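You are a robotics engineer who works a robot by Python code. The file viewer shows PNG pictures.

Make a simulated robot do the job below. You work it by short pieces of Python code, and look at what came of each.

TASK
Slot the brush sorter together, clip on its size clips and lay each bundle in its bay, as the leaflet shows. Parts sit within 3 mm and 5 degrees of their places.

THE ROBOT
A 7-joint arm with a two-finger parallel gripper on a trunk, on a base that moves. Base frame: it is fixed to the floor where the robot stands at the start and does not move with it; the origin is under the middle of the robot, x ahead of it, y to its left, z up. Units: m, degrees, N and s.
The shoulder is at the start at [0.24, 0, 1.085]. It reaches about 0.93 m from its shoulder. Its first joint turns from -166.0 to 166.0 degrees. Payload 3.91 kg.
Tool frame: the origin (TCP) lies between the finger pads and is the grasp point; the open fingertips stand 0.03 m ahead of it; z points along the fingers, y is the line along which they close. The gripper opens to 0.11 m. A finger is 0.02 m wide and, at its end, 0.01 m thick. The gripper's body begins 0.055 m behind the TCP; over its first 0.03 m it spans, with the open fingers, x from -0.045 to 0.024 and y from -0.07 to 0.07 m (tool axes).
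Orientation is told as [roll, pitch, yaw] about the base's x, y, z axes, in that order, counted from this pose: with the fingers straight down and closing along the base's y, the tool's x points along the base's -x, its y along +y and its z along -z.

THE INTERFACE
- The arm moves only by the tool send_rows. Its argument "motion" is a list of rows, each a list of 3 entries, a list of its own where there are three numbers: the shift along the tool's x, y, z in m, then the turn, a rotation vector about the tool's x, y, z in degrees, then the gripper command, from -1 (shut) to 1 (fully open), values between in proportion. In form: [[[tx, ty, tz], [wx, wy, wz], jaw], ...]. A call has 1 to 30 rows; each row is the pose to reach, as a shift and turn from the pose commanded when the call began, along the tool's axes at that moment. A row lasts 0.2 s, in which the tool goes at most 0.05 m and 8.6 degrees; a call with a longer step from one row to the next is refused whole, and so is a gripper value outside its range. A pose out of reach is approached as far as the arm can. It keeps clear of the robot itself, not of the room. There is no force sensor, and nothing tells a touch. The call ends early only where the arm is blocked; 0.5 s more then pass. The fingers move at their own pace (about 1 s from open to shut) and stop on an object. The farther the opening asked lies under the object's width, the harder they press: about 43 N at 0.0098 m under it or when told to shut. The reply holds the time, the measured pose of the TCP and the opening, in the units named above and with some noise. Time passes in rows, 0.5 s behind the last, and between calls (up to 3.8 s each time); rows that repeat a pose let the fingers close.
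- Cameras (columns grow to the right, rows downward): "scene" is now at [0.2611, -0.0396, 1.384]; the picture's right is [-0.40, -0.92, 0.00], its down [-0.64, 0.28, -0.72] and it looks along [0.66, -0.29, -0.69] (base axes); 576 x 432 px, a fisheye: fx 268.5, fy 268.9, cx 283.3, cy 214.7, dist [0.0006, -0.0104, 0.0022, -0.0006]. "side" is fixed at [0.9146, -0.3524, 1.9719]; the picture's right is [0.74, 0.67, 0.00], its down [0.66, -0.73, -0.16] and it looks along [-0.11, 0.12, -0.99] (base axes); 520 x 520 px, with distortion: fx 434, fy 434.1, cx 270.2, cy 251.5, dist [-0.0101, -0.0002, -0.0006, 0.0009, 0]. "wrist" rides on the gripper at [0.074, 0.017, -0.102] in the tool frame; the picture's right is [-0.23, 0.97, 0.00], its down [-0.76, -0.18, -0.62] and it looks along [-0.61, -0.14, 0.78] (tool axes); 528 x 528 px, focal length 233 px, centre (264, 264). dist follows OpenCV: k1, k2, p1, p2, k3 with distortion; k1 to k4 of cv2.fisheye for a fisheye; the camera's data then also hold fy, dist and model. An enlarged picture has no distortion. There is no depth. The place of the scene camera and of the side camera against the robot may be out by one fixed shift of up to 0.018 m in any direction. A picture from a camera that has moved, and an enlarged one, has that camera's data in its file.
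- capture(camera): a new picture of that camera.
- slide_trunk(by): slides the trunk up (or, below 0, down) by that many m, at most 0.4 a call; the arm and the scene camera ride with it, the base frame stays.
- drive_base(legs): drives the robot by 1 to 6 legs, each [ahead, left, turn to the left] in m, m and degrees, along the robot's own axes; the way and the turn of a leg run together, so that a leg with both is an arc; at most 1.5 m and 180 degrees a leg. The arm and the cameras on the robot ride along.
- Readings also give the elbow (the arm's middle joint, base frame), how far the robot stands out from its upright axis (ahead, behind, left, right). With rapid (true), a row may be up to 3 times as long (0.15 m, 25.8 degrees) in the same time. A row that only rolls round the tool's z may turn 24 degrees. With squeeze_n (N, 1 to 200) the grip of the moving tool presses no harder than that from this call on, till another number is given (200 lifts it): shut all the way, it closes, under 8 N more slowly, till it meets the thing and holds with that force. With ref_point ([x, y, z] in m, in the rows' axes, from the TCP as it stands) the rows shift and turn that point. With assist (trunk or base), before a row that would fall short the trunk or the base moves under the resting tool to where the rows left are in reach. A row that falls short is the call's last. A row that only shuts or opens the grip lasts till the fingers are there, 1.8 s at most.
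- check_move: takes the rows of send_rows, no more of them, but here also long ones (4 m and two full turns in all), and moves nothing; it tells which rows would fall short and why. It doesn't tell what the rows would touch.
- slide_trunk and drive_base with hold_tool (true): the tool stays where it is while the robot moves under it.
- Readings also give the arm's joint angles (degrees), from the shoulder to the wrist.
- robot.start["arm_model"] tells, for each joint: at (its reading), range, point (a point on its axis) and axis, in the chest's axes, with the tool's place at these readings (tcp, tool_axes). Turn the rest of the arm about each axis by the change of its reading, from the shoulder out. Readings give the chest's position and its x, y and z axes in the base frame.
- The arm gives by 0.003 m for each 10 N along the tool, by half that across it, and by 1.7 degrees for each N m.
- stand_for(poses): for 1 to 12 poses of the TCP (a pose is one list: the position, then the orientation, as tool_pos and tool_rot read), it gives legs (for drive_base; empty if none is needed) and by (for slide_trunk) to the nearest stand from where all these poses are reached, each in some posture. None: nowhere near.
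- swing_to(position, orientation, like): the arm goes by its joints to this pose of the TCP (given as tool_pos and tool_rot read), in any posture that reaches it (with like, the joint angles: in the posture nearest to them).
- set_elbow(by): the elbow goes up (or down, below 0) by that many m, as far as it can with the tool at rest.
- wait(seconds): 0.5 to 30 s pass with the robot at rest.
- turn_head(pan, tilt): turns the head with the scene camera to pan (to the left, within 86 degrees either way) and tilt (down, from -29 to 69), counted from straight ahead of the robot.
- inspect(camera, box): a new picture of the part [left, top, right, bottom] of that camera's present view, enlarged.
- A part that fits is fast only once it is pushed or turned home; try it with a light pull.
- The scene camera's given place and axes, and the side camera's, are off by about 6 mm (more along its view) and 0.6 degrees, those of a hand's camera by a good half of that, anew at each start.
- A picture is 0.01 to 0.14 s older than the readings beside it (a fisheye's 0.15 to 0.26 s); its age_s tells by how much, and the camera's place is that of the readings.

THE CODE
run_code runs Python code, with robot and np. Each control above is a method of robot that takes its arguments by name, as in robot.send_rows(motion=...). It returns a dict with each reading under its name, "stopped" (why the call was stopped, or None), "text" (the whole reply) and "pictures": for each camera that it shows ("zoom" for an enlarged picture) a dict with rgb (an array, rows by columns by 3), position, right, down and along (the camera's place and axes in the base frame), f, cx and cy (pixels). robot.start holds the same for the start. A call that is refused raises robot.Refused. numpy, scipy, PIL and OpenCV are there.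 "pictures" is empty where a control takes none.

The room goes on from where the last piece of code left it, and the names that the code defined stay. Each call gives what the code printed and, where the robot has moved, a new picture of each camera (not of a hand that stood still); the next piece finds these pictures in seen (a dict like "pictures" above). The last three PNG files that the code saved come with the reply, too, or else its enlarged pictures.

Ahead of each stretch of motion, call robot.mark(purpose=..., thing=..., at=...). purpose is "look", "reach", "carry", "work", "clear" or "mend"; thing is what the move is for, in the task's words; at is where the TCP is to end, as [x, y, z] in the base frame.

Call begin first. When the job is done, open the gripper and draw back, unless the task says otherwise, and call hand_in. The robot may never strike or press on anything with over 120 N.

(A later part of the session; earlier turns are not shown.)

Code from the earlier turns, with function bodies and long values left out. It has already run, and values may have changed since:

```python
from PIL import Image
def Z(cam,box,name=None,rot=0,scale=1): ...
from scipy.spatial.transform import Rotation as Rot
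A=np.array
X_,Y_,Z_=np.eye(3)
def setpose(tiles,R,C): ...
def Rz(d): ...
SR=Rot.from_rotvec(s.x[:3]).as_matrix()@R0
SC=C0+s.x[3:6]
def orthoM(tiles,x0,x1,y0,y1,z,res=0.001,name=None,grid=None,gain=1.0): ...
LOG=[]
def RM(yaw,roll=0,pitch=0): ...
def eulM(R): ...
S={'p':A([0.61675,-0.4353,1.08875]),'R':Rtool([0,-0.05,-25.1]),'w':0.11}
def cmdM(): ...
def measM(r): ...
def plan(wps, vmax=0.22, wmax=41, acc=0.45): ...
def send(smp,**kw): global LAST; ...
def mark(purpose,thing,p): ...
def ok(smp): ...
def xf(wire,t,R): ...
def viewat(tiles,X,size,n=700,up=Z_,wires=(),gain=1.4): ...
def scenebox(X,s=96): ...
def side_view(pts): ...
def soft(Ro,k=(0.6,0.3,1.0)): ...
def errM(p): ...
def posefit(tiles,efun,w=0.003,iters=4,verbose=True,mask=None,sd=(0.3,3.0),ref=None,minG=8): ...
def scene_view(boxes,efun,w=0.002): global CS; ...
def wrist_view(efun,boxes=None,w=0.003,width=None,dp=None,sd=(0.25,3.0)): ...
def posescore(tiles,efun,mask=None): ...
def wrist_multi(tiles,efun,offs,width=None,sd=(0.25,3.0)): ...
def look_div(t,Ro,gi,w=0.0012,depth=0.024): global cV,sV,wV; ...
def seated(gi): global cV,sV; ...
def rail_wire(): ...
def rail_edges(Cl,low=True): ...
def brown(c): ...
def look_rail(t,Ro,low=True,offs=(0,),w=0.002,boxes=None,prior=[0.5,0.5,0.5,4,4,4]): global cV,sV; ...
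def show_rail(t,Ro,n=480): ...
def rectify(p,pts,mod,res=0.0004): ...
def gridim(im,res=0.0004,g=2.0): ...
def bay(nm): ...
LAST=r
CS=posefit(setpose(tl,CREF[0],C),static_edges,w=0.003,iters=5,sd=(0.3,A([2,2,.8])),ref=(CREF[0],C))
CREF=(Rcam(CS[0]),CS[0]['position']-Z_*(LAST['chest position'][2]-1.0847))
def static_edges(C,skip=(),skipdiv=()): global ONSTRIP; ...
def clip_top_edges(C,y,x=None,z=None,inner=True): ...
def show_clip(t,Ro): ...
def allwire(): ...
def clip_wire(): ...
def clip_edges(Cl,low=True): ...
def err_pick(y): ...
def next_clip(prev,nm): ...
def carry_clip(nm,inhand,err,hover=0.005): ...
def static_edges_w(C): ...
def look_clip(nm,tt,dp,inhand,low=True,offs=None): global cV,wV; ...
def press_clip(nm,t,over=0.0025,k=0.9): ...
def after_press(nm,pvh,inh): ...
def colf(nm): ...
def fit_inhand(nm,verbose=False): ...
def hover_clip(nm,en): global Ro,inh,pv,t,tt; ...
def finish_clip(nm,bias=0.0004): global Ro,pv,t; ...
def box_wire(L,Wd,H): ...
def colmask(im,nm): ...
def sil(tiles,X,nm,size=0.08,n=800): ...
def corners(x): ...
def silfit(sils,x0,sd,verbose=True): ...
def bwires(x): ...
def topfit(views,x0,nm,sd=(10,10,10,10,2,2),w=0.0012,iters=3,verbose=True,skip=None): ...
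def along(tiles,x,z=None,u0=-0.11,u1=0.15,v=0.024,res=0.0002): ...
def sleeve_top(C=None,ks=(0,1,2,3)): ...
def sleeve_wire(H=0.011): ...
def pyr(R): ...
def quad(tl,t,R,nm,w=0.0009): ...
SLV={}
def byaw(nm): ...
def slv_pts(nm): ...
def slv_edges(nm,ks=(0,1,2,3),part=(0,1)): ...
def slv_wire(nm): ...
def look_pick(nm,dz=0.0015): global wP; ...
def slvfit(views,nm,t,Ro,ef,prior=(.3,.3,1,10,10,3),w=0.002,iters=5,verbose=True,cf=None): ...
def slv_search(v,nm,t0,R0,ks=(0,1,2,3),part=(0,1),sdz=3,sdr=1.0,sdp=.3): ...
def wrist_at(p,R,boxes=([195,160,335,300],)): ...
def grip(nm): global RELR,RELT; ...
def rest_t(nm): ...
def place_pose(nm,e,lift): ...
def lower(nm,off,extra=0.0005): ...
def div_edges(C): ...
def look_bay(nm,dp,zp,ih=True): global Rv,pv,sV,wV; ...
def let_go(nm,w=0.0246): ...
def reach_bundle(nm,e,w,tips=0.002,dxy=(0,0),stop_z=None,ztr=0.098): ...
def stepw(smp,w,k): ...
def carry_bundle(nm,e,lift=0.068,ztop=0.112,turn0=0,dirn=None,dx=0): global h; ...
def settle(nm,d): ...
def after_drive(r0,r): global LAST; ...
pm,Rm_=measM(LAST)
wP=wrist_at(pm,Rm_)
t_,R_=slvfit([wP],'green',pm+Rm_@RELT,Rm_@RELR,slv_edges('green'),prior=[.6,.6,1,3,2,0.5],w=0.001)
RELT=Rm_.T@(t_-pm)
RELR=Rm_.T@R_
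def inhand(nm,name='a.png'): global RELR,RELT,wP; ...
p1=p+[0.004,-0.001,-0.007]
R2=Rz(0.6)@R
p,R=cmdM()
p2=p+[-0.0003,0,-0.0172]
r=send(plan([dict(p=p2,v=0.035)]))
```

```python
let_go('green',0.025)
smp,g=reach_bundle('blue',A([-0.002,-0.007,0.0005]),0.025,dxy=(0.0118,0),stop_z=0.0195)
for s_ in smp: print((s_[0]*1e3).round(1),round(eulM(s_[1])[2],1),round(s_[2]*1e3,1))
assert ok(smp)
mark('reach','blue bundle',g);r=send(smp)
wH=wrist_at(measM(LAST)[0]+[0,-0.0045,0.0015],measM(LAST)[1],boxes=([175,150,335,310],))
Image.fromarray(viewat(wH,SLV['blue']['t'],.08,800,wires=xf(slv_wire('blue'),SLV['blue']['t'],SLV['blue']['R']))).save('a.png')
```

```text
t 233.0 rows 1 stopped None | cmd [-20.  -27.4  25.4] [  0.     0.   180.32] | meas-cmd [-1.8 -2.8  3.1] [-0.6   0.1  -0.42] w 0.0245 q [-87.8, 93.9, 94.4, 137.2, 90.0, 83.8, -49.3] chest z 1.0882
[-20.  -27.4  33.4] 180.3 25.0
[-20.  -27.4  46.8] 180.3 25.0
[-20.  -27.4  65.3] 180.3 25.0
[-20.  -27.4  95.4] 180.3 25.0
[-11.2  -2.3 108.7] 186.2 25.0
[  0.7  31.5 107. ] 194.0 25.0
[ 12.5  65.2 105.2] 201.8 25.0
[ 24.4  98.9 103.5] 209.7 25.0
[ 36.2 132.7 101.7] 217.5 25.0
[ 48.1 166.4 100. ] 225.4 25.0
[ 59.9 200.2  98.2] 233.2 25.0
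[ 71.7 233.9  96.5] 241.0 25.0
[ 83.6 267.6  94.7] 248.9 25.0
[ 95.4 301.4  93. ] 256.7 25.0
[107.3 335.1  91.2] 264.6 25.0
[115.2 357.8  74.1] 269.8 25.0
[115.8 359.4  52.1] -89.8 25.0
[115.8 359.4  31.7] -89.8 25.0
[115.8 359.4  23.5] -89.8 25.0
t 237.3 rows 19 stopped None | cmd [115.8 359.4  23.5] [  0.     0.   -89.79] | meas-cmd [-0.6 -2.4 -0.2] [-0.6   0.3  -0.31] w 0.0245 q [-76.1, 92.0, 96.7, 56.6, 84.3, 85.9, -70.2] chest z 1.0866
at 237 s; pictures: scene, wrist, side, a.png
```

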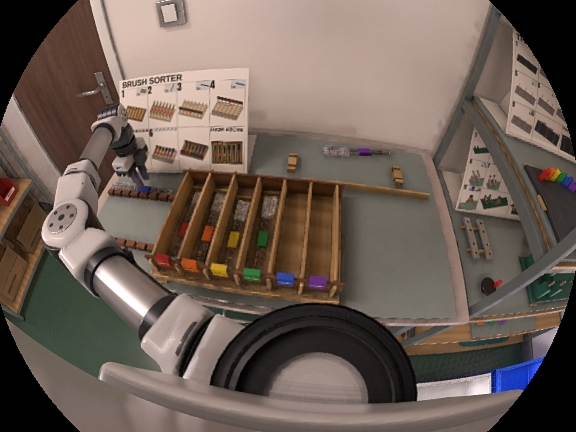

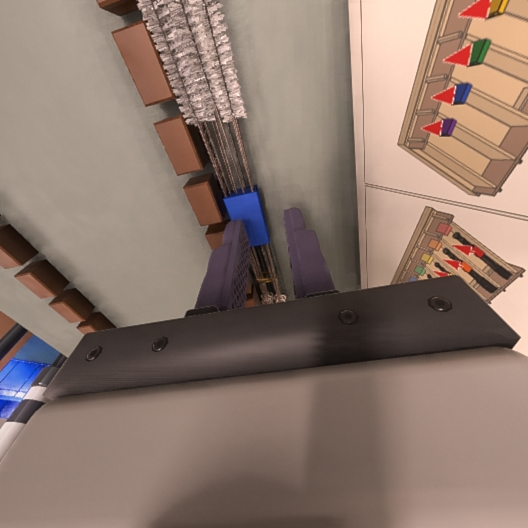

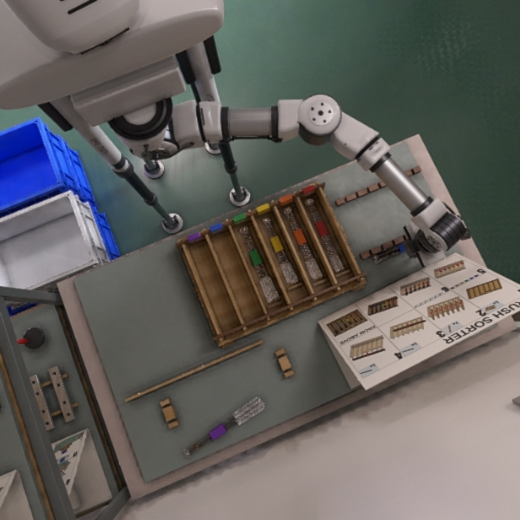

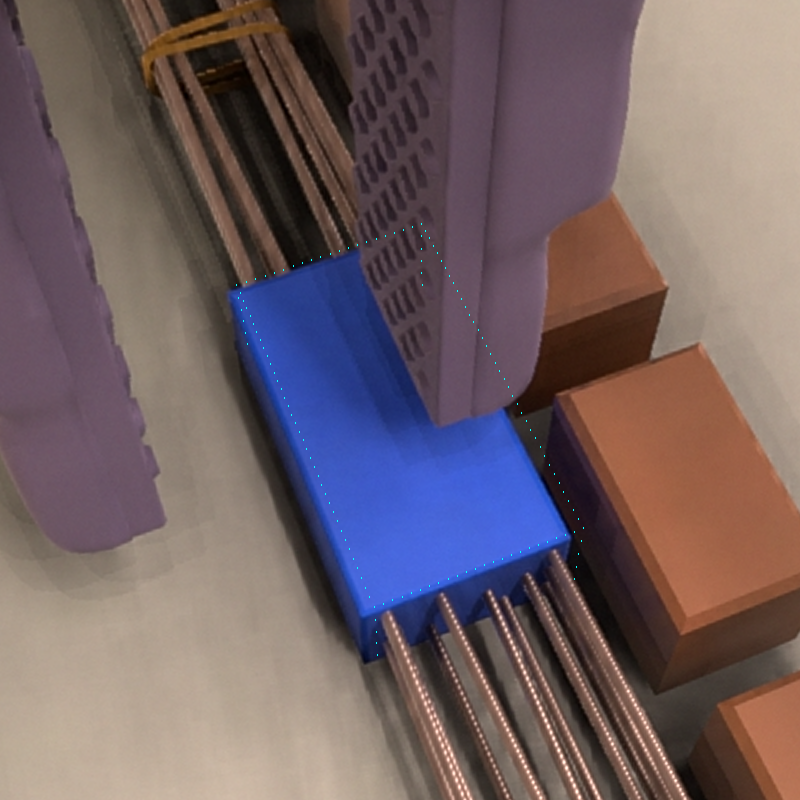

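```python
def blue_edges(C=None):
    tp=slv_pts('blue');f=lambda k,a,b:(tp[k]+(tp[(k+1)%4]-tp[k])*a,tp[k]+(tp[(k+1)%4]-tp[k])*b,1.0)
    return [f(0,.06,.94),f(1,.08,.92),f(2,.04,.33),f(3,.45,.94)]
def look_blue(t0,name='a.png'):
    pm,Rm_=measM(LAST);pg=pm+[-0.001,-0.0045,0.0015]
    v=wrist_at(pg,Rm_,boxes=([175,150,335,310],))
    t_,R_=slvfit([v],'blue',t0,SLV['blue']['R'],blue_edges,prior=[.4,.4,1.5,10,10,3],w=0.0014)
    rel=t_-pg;print('sleeve top - tool (M axes)',(rel*1e3).round(2),'tips over sleeve',round((-rel[2]-0.03)*1e3,2),'yaw',pyr(R_))
    Image.fromarray(viewat(v,t_,.08,800,wires=xf(slv_wire('blue'),t_,R_))).save(name);return rel,R_
rel,R_=look_blue(SLV['blue']['t'])
```

```text
sleeve [102.17 352.66 -15.02] [ 8.957e+01 -2.350e+00 -6.000e-02] edges [7, 3, 2, 2] med 0.03
sleeve top - tool (M axes) [-12.01   0.18 -39.82] tips over sleeve 9.82 yaw [ 8.957e+01 -2.350e+00 -6.000e-02]
at 237 s; pictures: a.png
```

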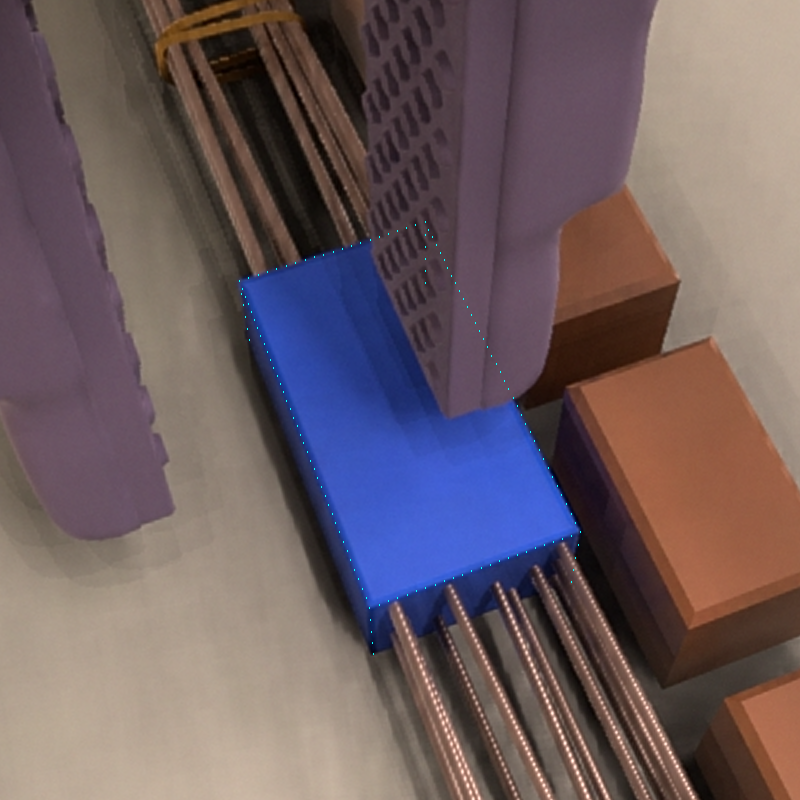

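```python
p,R=cmdM();p1=p+[-0.0008,0,-0.011];p2=p1+[0.014,0,0]
mark('work','blue bundle',p2)
smp=plan([dict(p=p1,v=0.025)]);pS=dict(S);n=5
smp+=[(p1+(p2-p1)*(0.5-0.5*np.cos(np.pi*k/n)),R,S['w']) for k in range(1,n+1)]
r=send(smp)
sV=side_view([[0.11,0.28,-0.012],[0.11,0.36,-0.012],[0.11,0.45,-0.012]])
orthoM(sV,0.05,0.17,0.23,0.51,-0.018,res=0.00025,name='b.png',grid=0.01,gain=1.4)
pm,Rm_=measM(LAST);v=wrist_at(pm+[-0.001,-0.0045,0.0015],Rm_,boxes=([175,150,335,310],))
Image.fromarray(viewat(v,SLV['blue']['t']+[0.01,0,0],.08,800,wires=xf(slv_wire('blue'),SLV['blue']['t'],SLV['blue']['R']))).save('a.png')
```

```text
t 239.2 rows 8 stopped None | cmd [129.  359.4  12.5] [  0.     0.   -89.79] | meas-cmd [-1.2 -2.   0.8] [-0.4   0.4  -0.31] w 0.0246 q [-73.1, 90.9, 97.2, 52.3, 84.7, 85.4, -69.0] chest z 1.0866
at 239 s; pictures: scene, wrist, side, b.png, a.png
```

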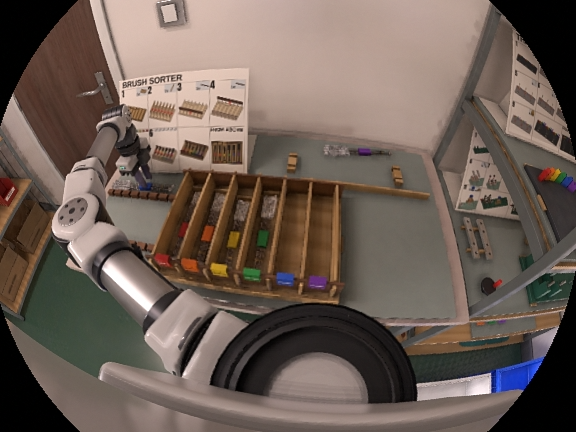

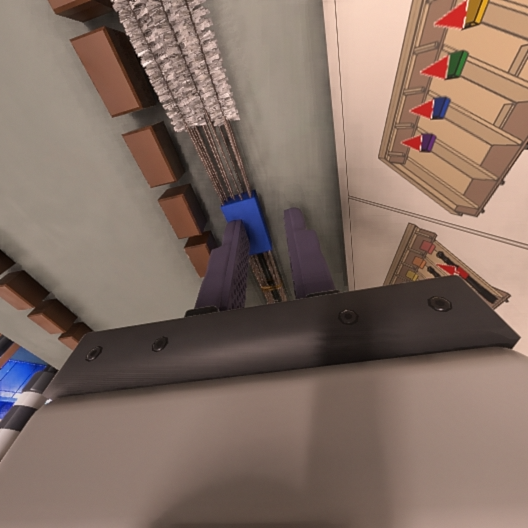

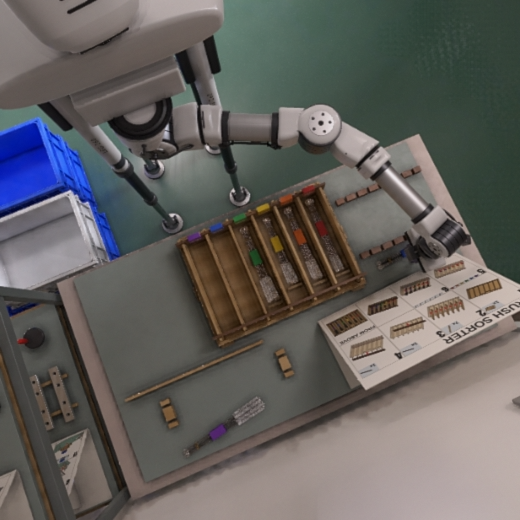

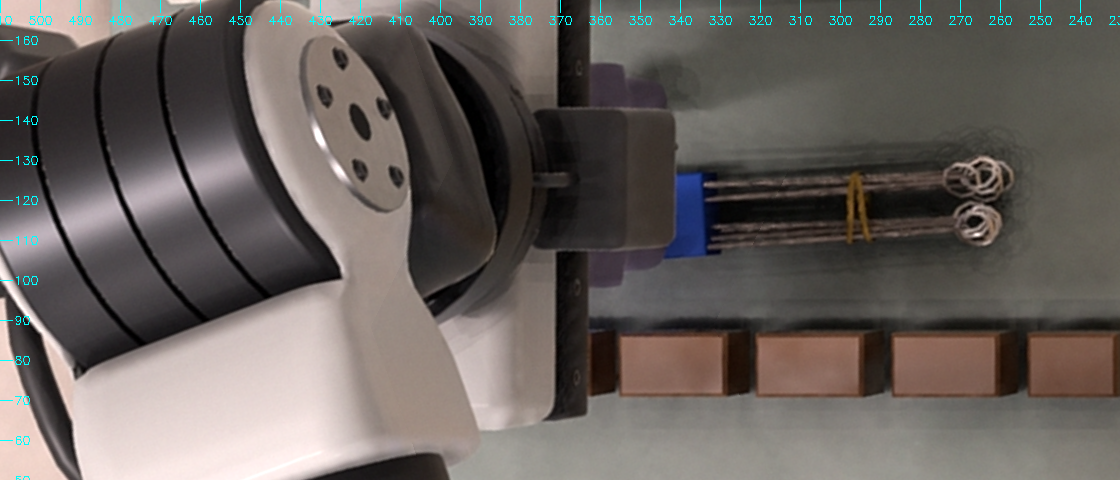

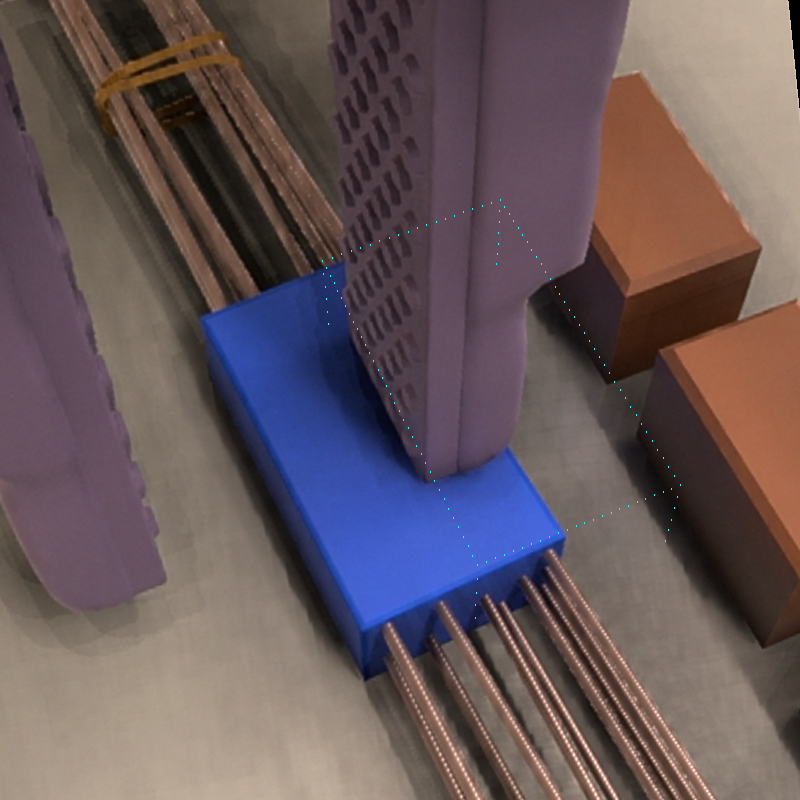

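```python
SLV['blue0']=dict(SLV['blue']);SLV['blue']['t']=A([0.1154,0.3525,-0.0143]);SLV['blue']['R']=Rz(2.4)@SLV['blue0']['R']
rel,R_=look_blue(SLV['blue']['t'])
e_=pyr(R_);SLV['blue']['R']=Rz(e_[0]-byaw('blue'))@SLV['blue']['R']
p,R=cmdM();Rg=RM(byaw('blue')+180+0.45)
g=p+[rel[0],rel[1],-0.0085];print(g,eulM(Rg))
```

```text
sleeve [115.1  353.29 -14.97] [ 9.216e+01 -2.340e+00  1.000e-02] edges [7, 3, 2, 2] med 0.05
sleeve top - tool (M axes) [-11.7    0.44 -29.77] tips over sleeve -0.23 yaw [ 9.216e+01 -2.340e+00  1.000e-02]
[0.11729333 0.35982892 0.004     ] [  0.     0.   -87.39]
at 239 s; pictures: a.png
```

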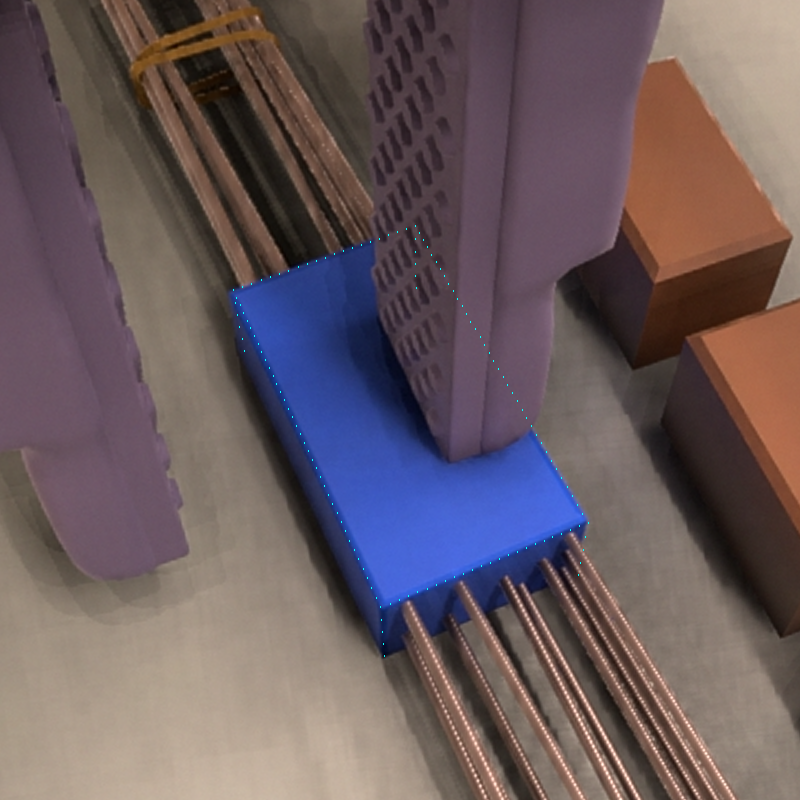

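```python
g=p+[rel[0]-0.0003,rel[1],-0.009]
smp=plan([dict(p=p+Z_*0.009,v=0.03,blend=0.003),dict(p=[g[0],g[1],p[2]+0.009],R=Rg,v=0.03,blend=0.003),dict(p=g,v=0.03)]);smp=stepw(smp,0.0285,1)
for s_ in smp: print((s_[0]*1e3).round(1),round(eulM(s_[1])[2],1),round(s_[2]*1e3,1))
mark('reach','blue bundle',g);r=send(smp)
pv,rel=look_pick('blue')
```

```text
[129.  359.4  17. ] -89.8 25.0
[126.8 359.5  21.4] -89.3 28.5
[121.3 359.7  21.5] -88.2 28.5
[117.  359.8  19.1] -87.4 28.5
[117.  359.8  13.6] -87.4 28.5
[117.  359.8   8. ] -87.4 28.5
[117.  359.8   3.5] -87.4 28.5
t 240.9 rows 7 stopped None | cmd [117.  359.8   3.5] [  0.     0.   -87.39] | meas-cmd [-1.3 -3.   0.4] [-0.32  0.49 -0.41] w 0.0288 q [-75.6, 90.5, 97.8, 56.0, 85.1, 84.3, -72.4] chest z 1.0866
sleeve [116.64 358.16 -12.17] [ 9.338e+01 -2.960e+00  2.000e-02] edges [7, 3, 7, 3] med 0.04
true tool [114.47 351.13   3.27] true-cmd [-2.53 -8.7  -0.23] | sleeve top in tool [ 1.42  1.14 17.55] yaw diff 1.18 | tips over mat -1.23
at 241 s; pictures: scene, wrist, side, a.png
```

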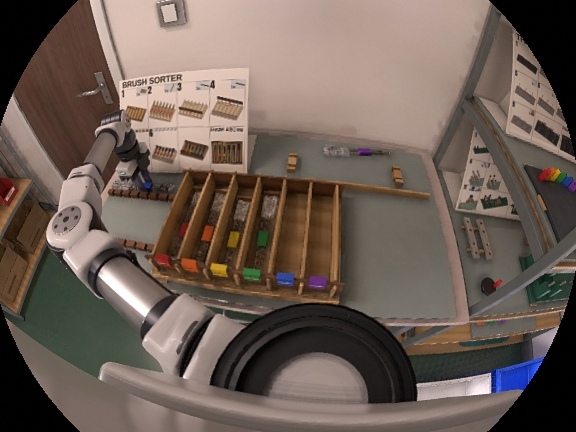

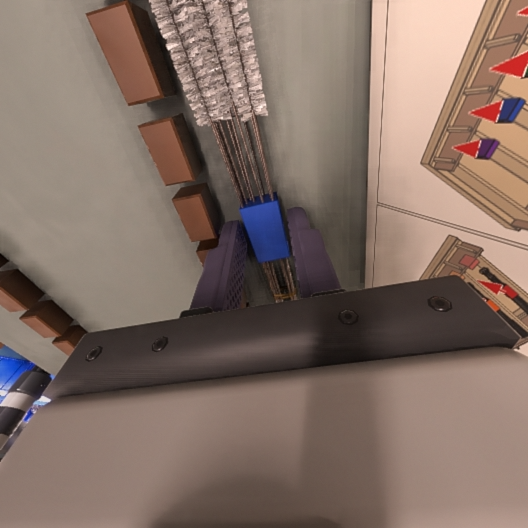

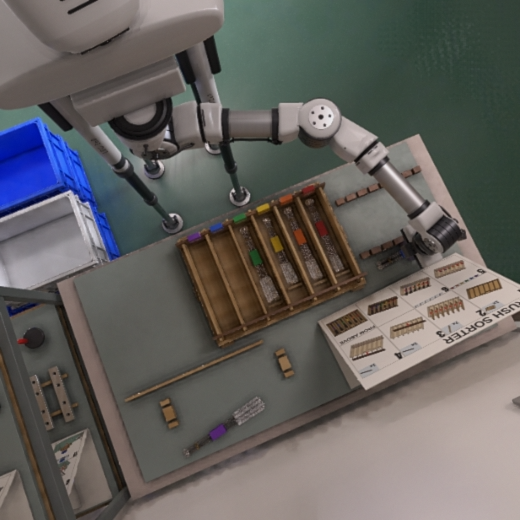

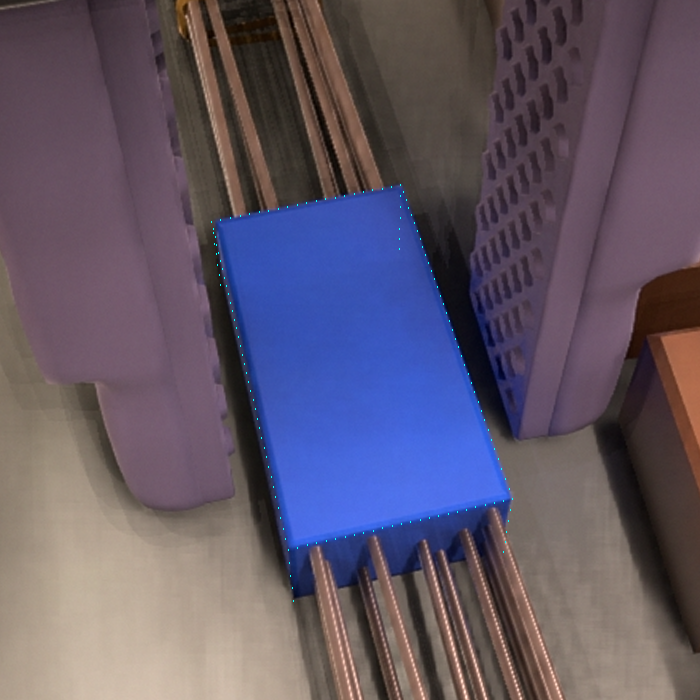

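```python
RELT=A([rel[0],0,rel[2]]);RELR=measM(LAST)[1].T@Rz(0.6)@SLV['blue']['R']
grip('blue')
assert 0.0185<LAST['width']<0.0225
```

```text
t 241.7 rows 1 stopped None | cmd [117.  359.8   3.5] [  0.     0.   -87.39] | meas-cmd [-1.2 -3.1  0.6] [-0.32  0.39 -0.41] w 0.0198 q [-75.6, 90.5, 97.8, 56.0, 85.1, 84.3, -72.3] chest z 1.0866
sleeve [115.86 357.87 -14.09] [92.69 -2.68 -0.21] edges [3, 3, 7, 3] med 0.02
sleeve top in tool [ 1.27  0.29 18.18] yaw diff 0.49
at 242 s; pictures: scene, wrist, side, a.png
```

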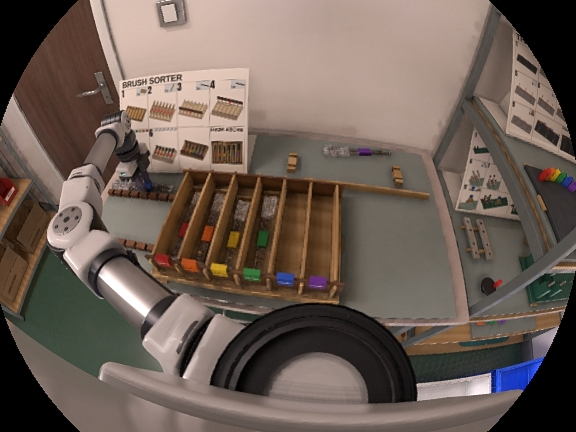

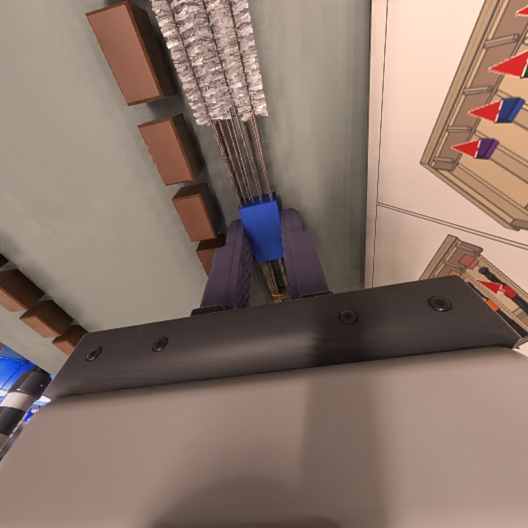

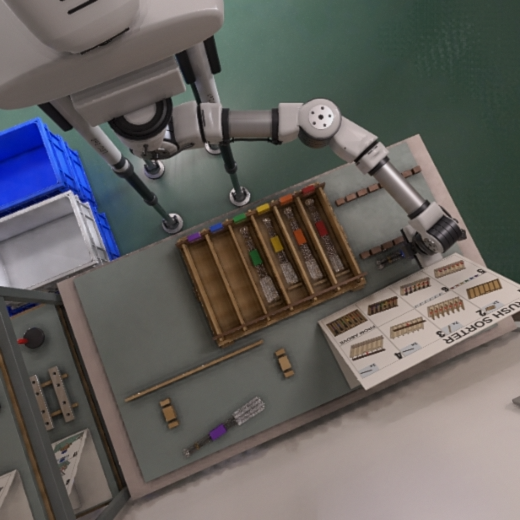

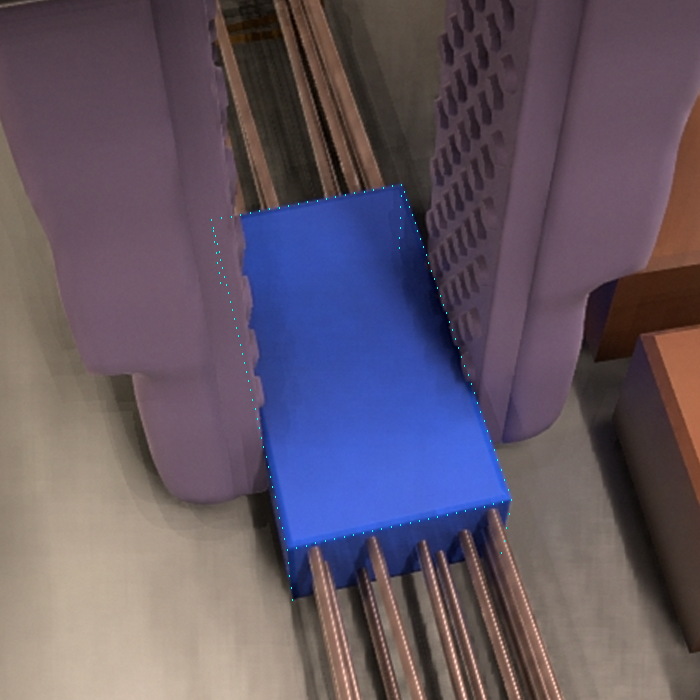

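```python
eb=A([-0.004,-0.004,0.004])
carry_bundle('blue',eb,turn0=0,ztop=0.104,lift=0.070)
off=look_bay('blue',eb+[0,0,0.001],0.076)
```

```text
t 245.6 rows 17 stopped None | cmd [-17.8 -91.   95.4] [  0.     0.   179.48] | meas-cmd [-4.4 -1.1  2.7] [-0.3   0.1  -0.28] w 0.0198 q [-79.1, 99.2, 82.8, 139.0, 78.3, 87.5, -59.6] chest z 1.0894
sleeve [-21.24 -92.47  79.79] [-0.5  -3.65 -0.58] edges [3, 3, 7, 3] med 0.06
sleeve top in tool [ 0.94  0.34 18.31] yaw diff 0.3
score 13.5
vis tool [-21.79 -93.3   99.57] [-2.7000e-01  1.1000e-01  1.7927e+02] | vis-cmd [-4.03 -2.35  4.19] [-0.27  0.11 -0.21] | vis-meas [ 0.35 -1.28  1.47] [0.03 0.   0.07]
sleeve off (x from kinematics) [-0.39  1.51 70.05] [-0.44 -3.64 -0.55]
at 246 s; pictures: scene, wrist, side, a.png, b.png
```

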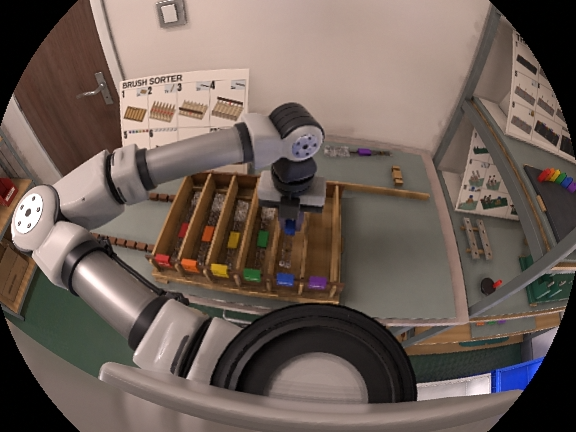

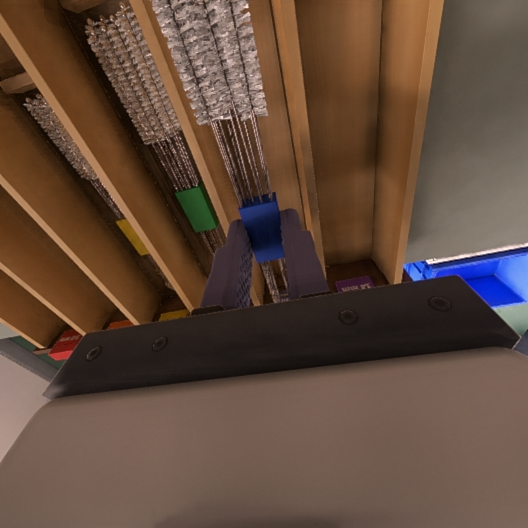

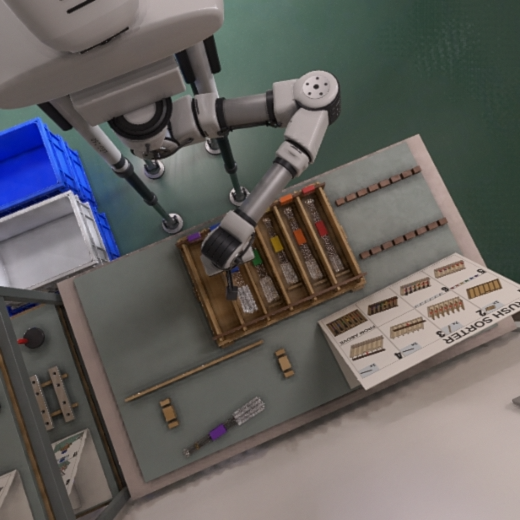

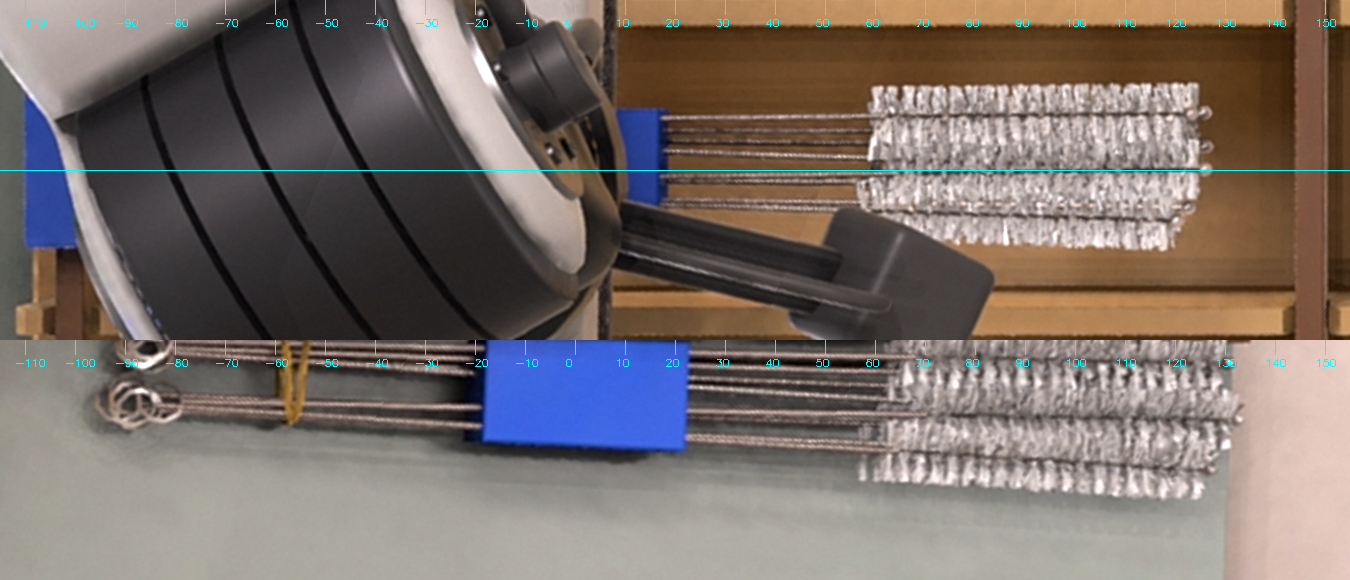

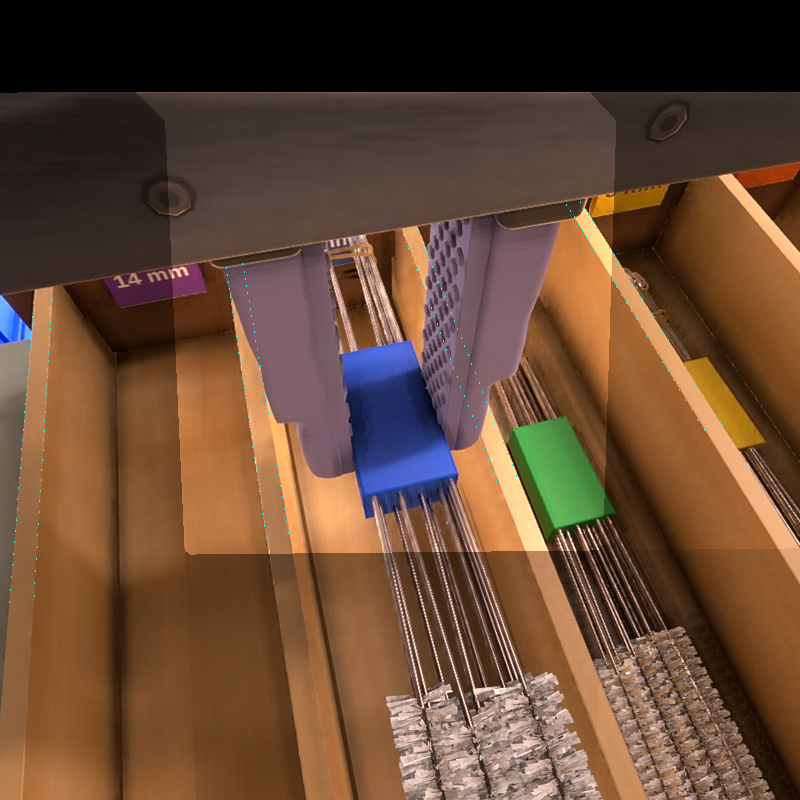

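```python
p,R=cmdM();d=A([0.0012,-0.001,0]);p2=p+d-Z_*0.0684;R2=Rz(0.5)@R
mark('carry','blue bundle',p2)
r=send(plan([dict(p=p+d-Z_*0.008,R=R2,v=0.06,blend=0.003),dict(p=p2+Z_*0.008,v=0.09,blend=0.002),dict(p=p2,v=0.035)]))
off=look_bay('blue',A([-0.003,-0.0035,0.005]),0.007)
```

```text
t 247.2 rows 6 stopped None | cmd [-16.6 -92.   27. ] [  0.     0.   179.98] | meas-cmd [-4.  -1.1  3.7] [-0.4   0.   -0.28] w 0.0198 q [-77.8, 95.5, 94.3, 139.6, 89.5, 82.8, -61.4] chest z 1.0894
sleeve [-19.53 -93.46  12.33] [ 0.02 -3.39 -0.73] edges [3, 3, 7, 3] med 0.05
sleeve top in tool [ 1.02  0.29 18.38] yaw diff 0.32
score 10.7
vis tool [-19.8  -94.24  33.17] [-2.9000e-01  1.6000e-01  1.7953e+02] | vis-cmd [-3.24 -2.29  6.19] [-0.29  0.16 -0.45] | vis-meas [ 0.75 -1.2   2.47] [ 0.11  0.16 -0.17]
sleeve off (x from kinematics) [1.67 0.62 3.6 ] [-0.15 -3.23 -0.62]
at 247 s; pictures: scene, wrist, side, a.png, b.png
```

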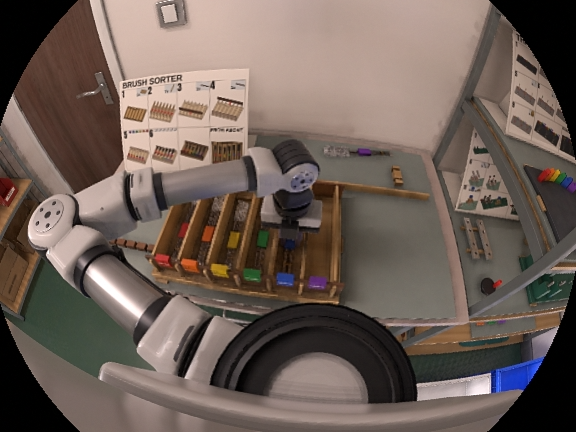

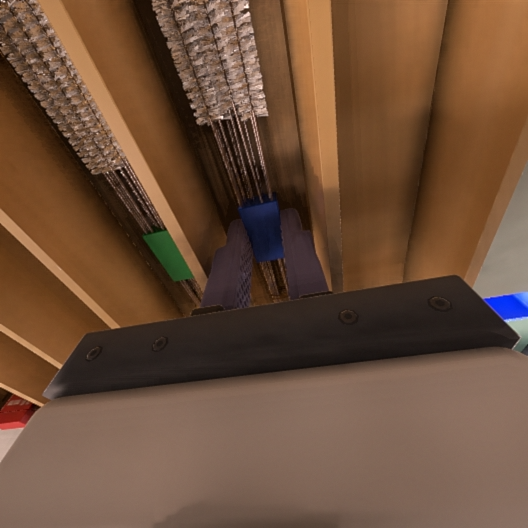

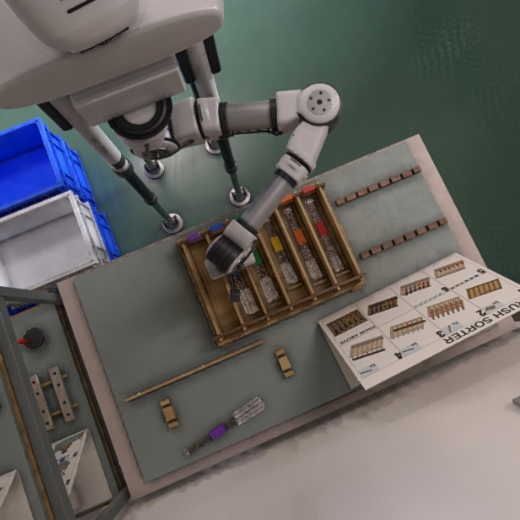

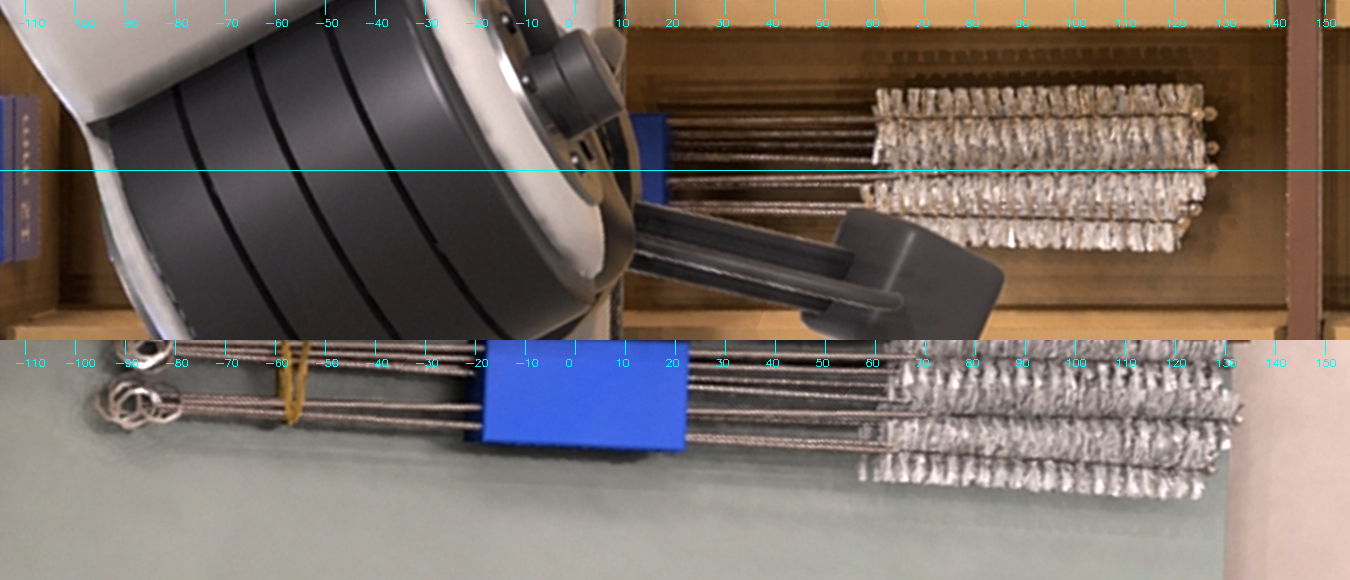

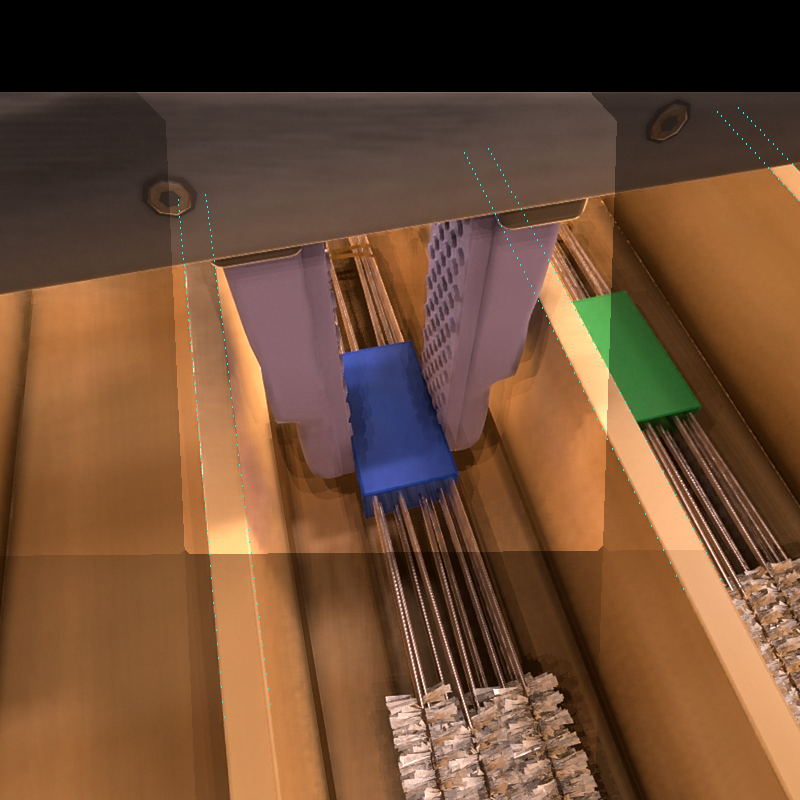

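```python
settle('blue',[0.0008,-0.0003,-0.0015])
off=look_bay('blue',A([-0.003,-0.0025,0.006]),0.007)
```

```text
t 248.1 rows 2 stopped None | cmd [-15.8 -92.3  25.5] [  0.     0.   179.98] | meas-cmd [-3.9 -2.4  4. ] [-0.3   0.1  -0.28] w 0.0198 q [-77.5, 95.4, 94.6, 139.4, 89.6, 82.7, -61.4] chest z 1.0895
sleeve [-18.75 -95.01  11.05] [ 0.   -3.19 -0.66] edges [3, 3, 7, 3] med 0.05
sleeve top in tool [ 0.98  0.28 18.45] yaw diff 0.3
score 9.5
vis tool [-18.96 -94.68  31.61] [ -0.23   0.25 179.49] | vis-cmd [-3.2  -2.43  6.13] [-0.23  0.25 -0.49] | vis-meas [ 0.74 -0.05  2.11] [ 0.07  0.15 -0.21]
sleeve off (x from kinematics) [2.44 0.21 1.96] [-0.21 -3.04 -0.58]
at 248 s; pictures: scene, wrist, side, a.png, b.png
```

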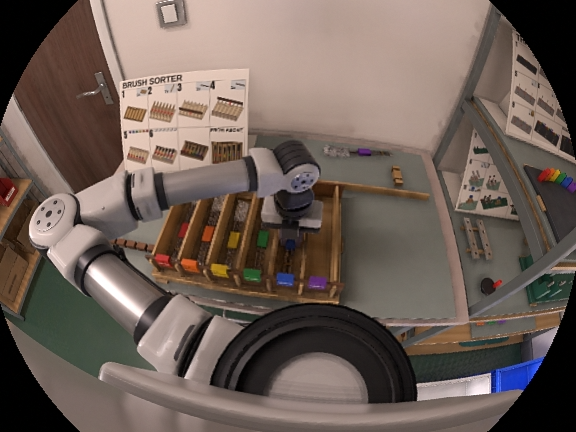

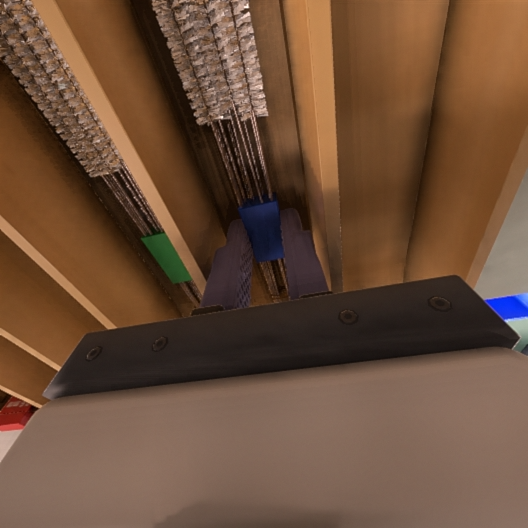

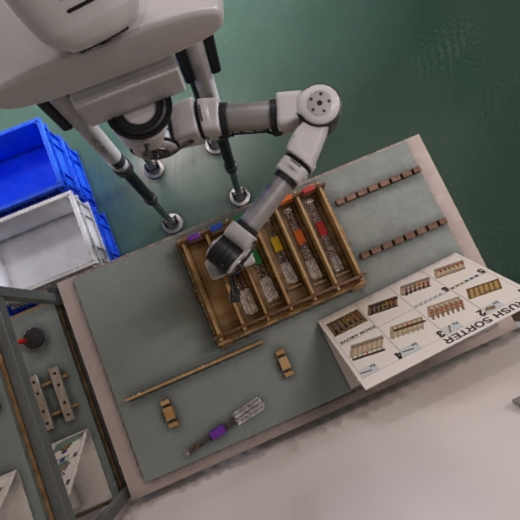

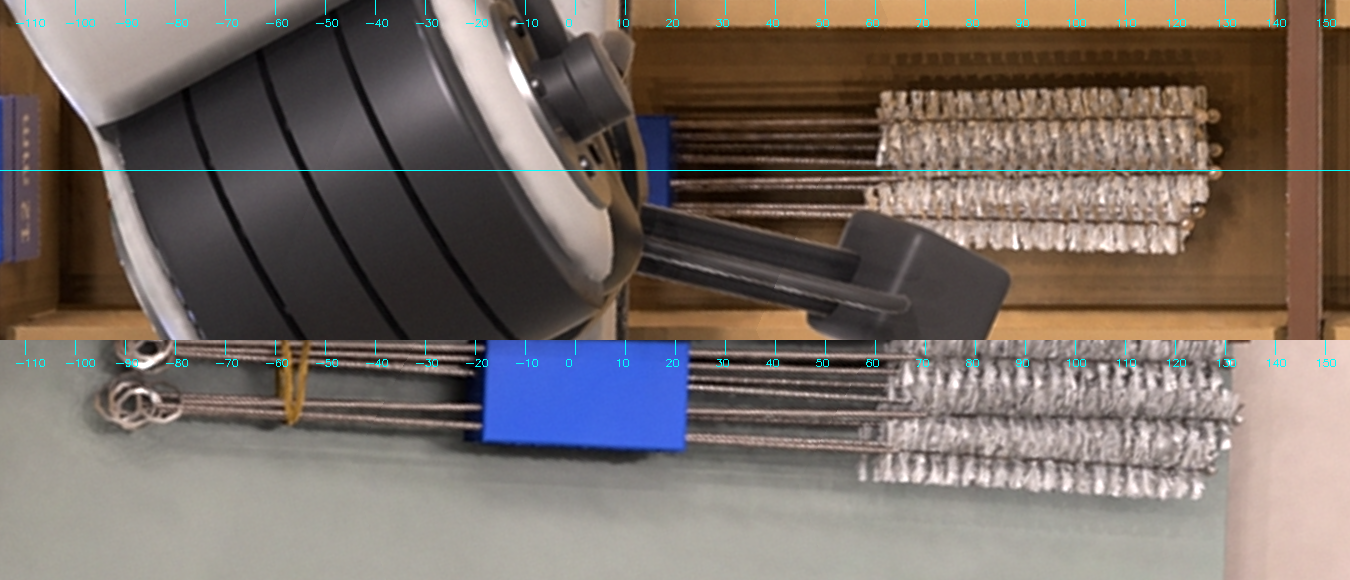

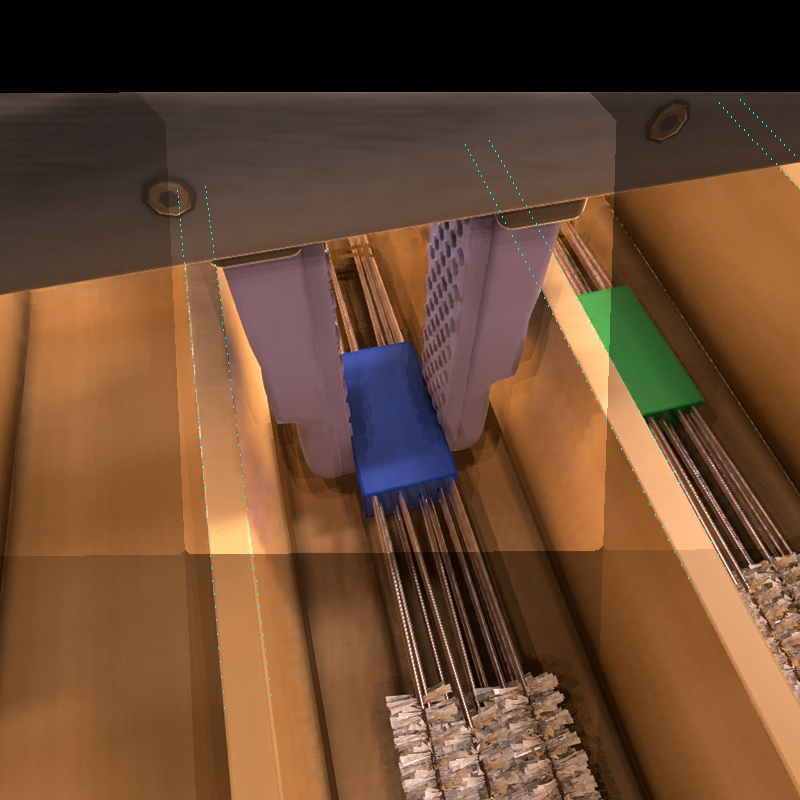

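```python
tl=setpose([Z('side',[x,y,x+173,y+173]) for x in(0,173,346) for y in(173,346)],SR,SC)
orthoM(tl,0.25,0.60,0.3,1.5,-0.8407,res=0.0012,name='a.png',grid=0.05,gain=1.8)
orthoM(tl,0.30,0.50,-0.6,0.0,-0.027,res=0.0005,name='b.png',grid=0.02,gain=1.3)
CREF=(CREF[0],CREF[1]+A([0.1037,0.0455,0]));CS=setpose(CS,CREF[0],CREF[1]+Z_*(LAST['chest position'][2]-1.0847))
cN=scene_view([scenebox([0,.12,.05],120),scenebox([0,-.1,.05],120),scenebox([0.12,0.1,.05],120),scenebox([-.12,0.0,.05],120)],static_edges,w=0.003)
print(cN[0]['position'])
Z('scene',[300,90,460,250],'c.png',scale=2)
```

```text
n 80 med 0.051 out 4 sd [0.025 0.034 0.019] [0.33 0.24 0.22] C [-0.319  -0.1135  0.5258]
[-0.31898392 -0.11348006  0.52578935]
at 248 s; pictures: a.png, b.png, c.png
```

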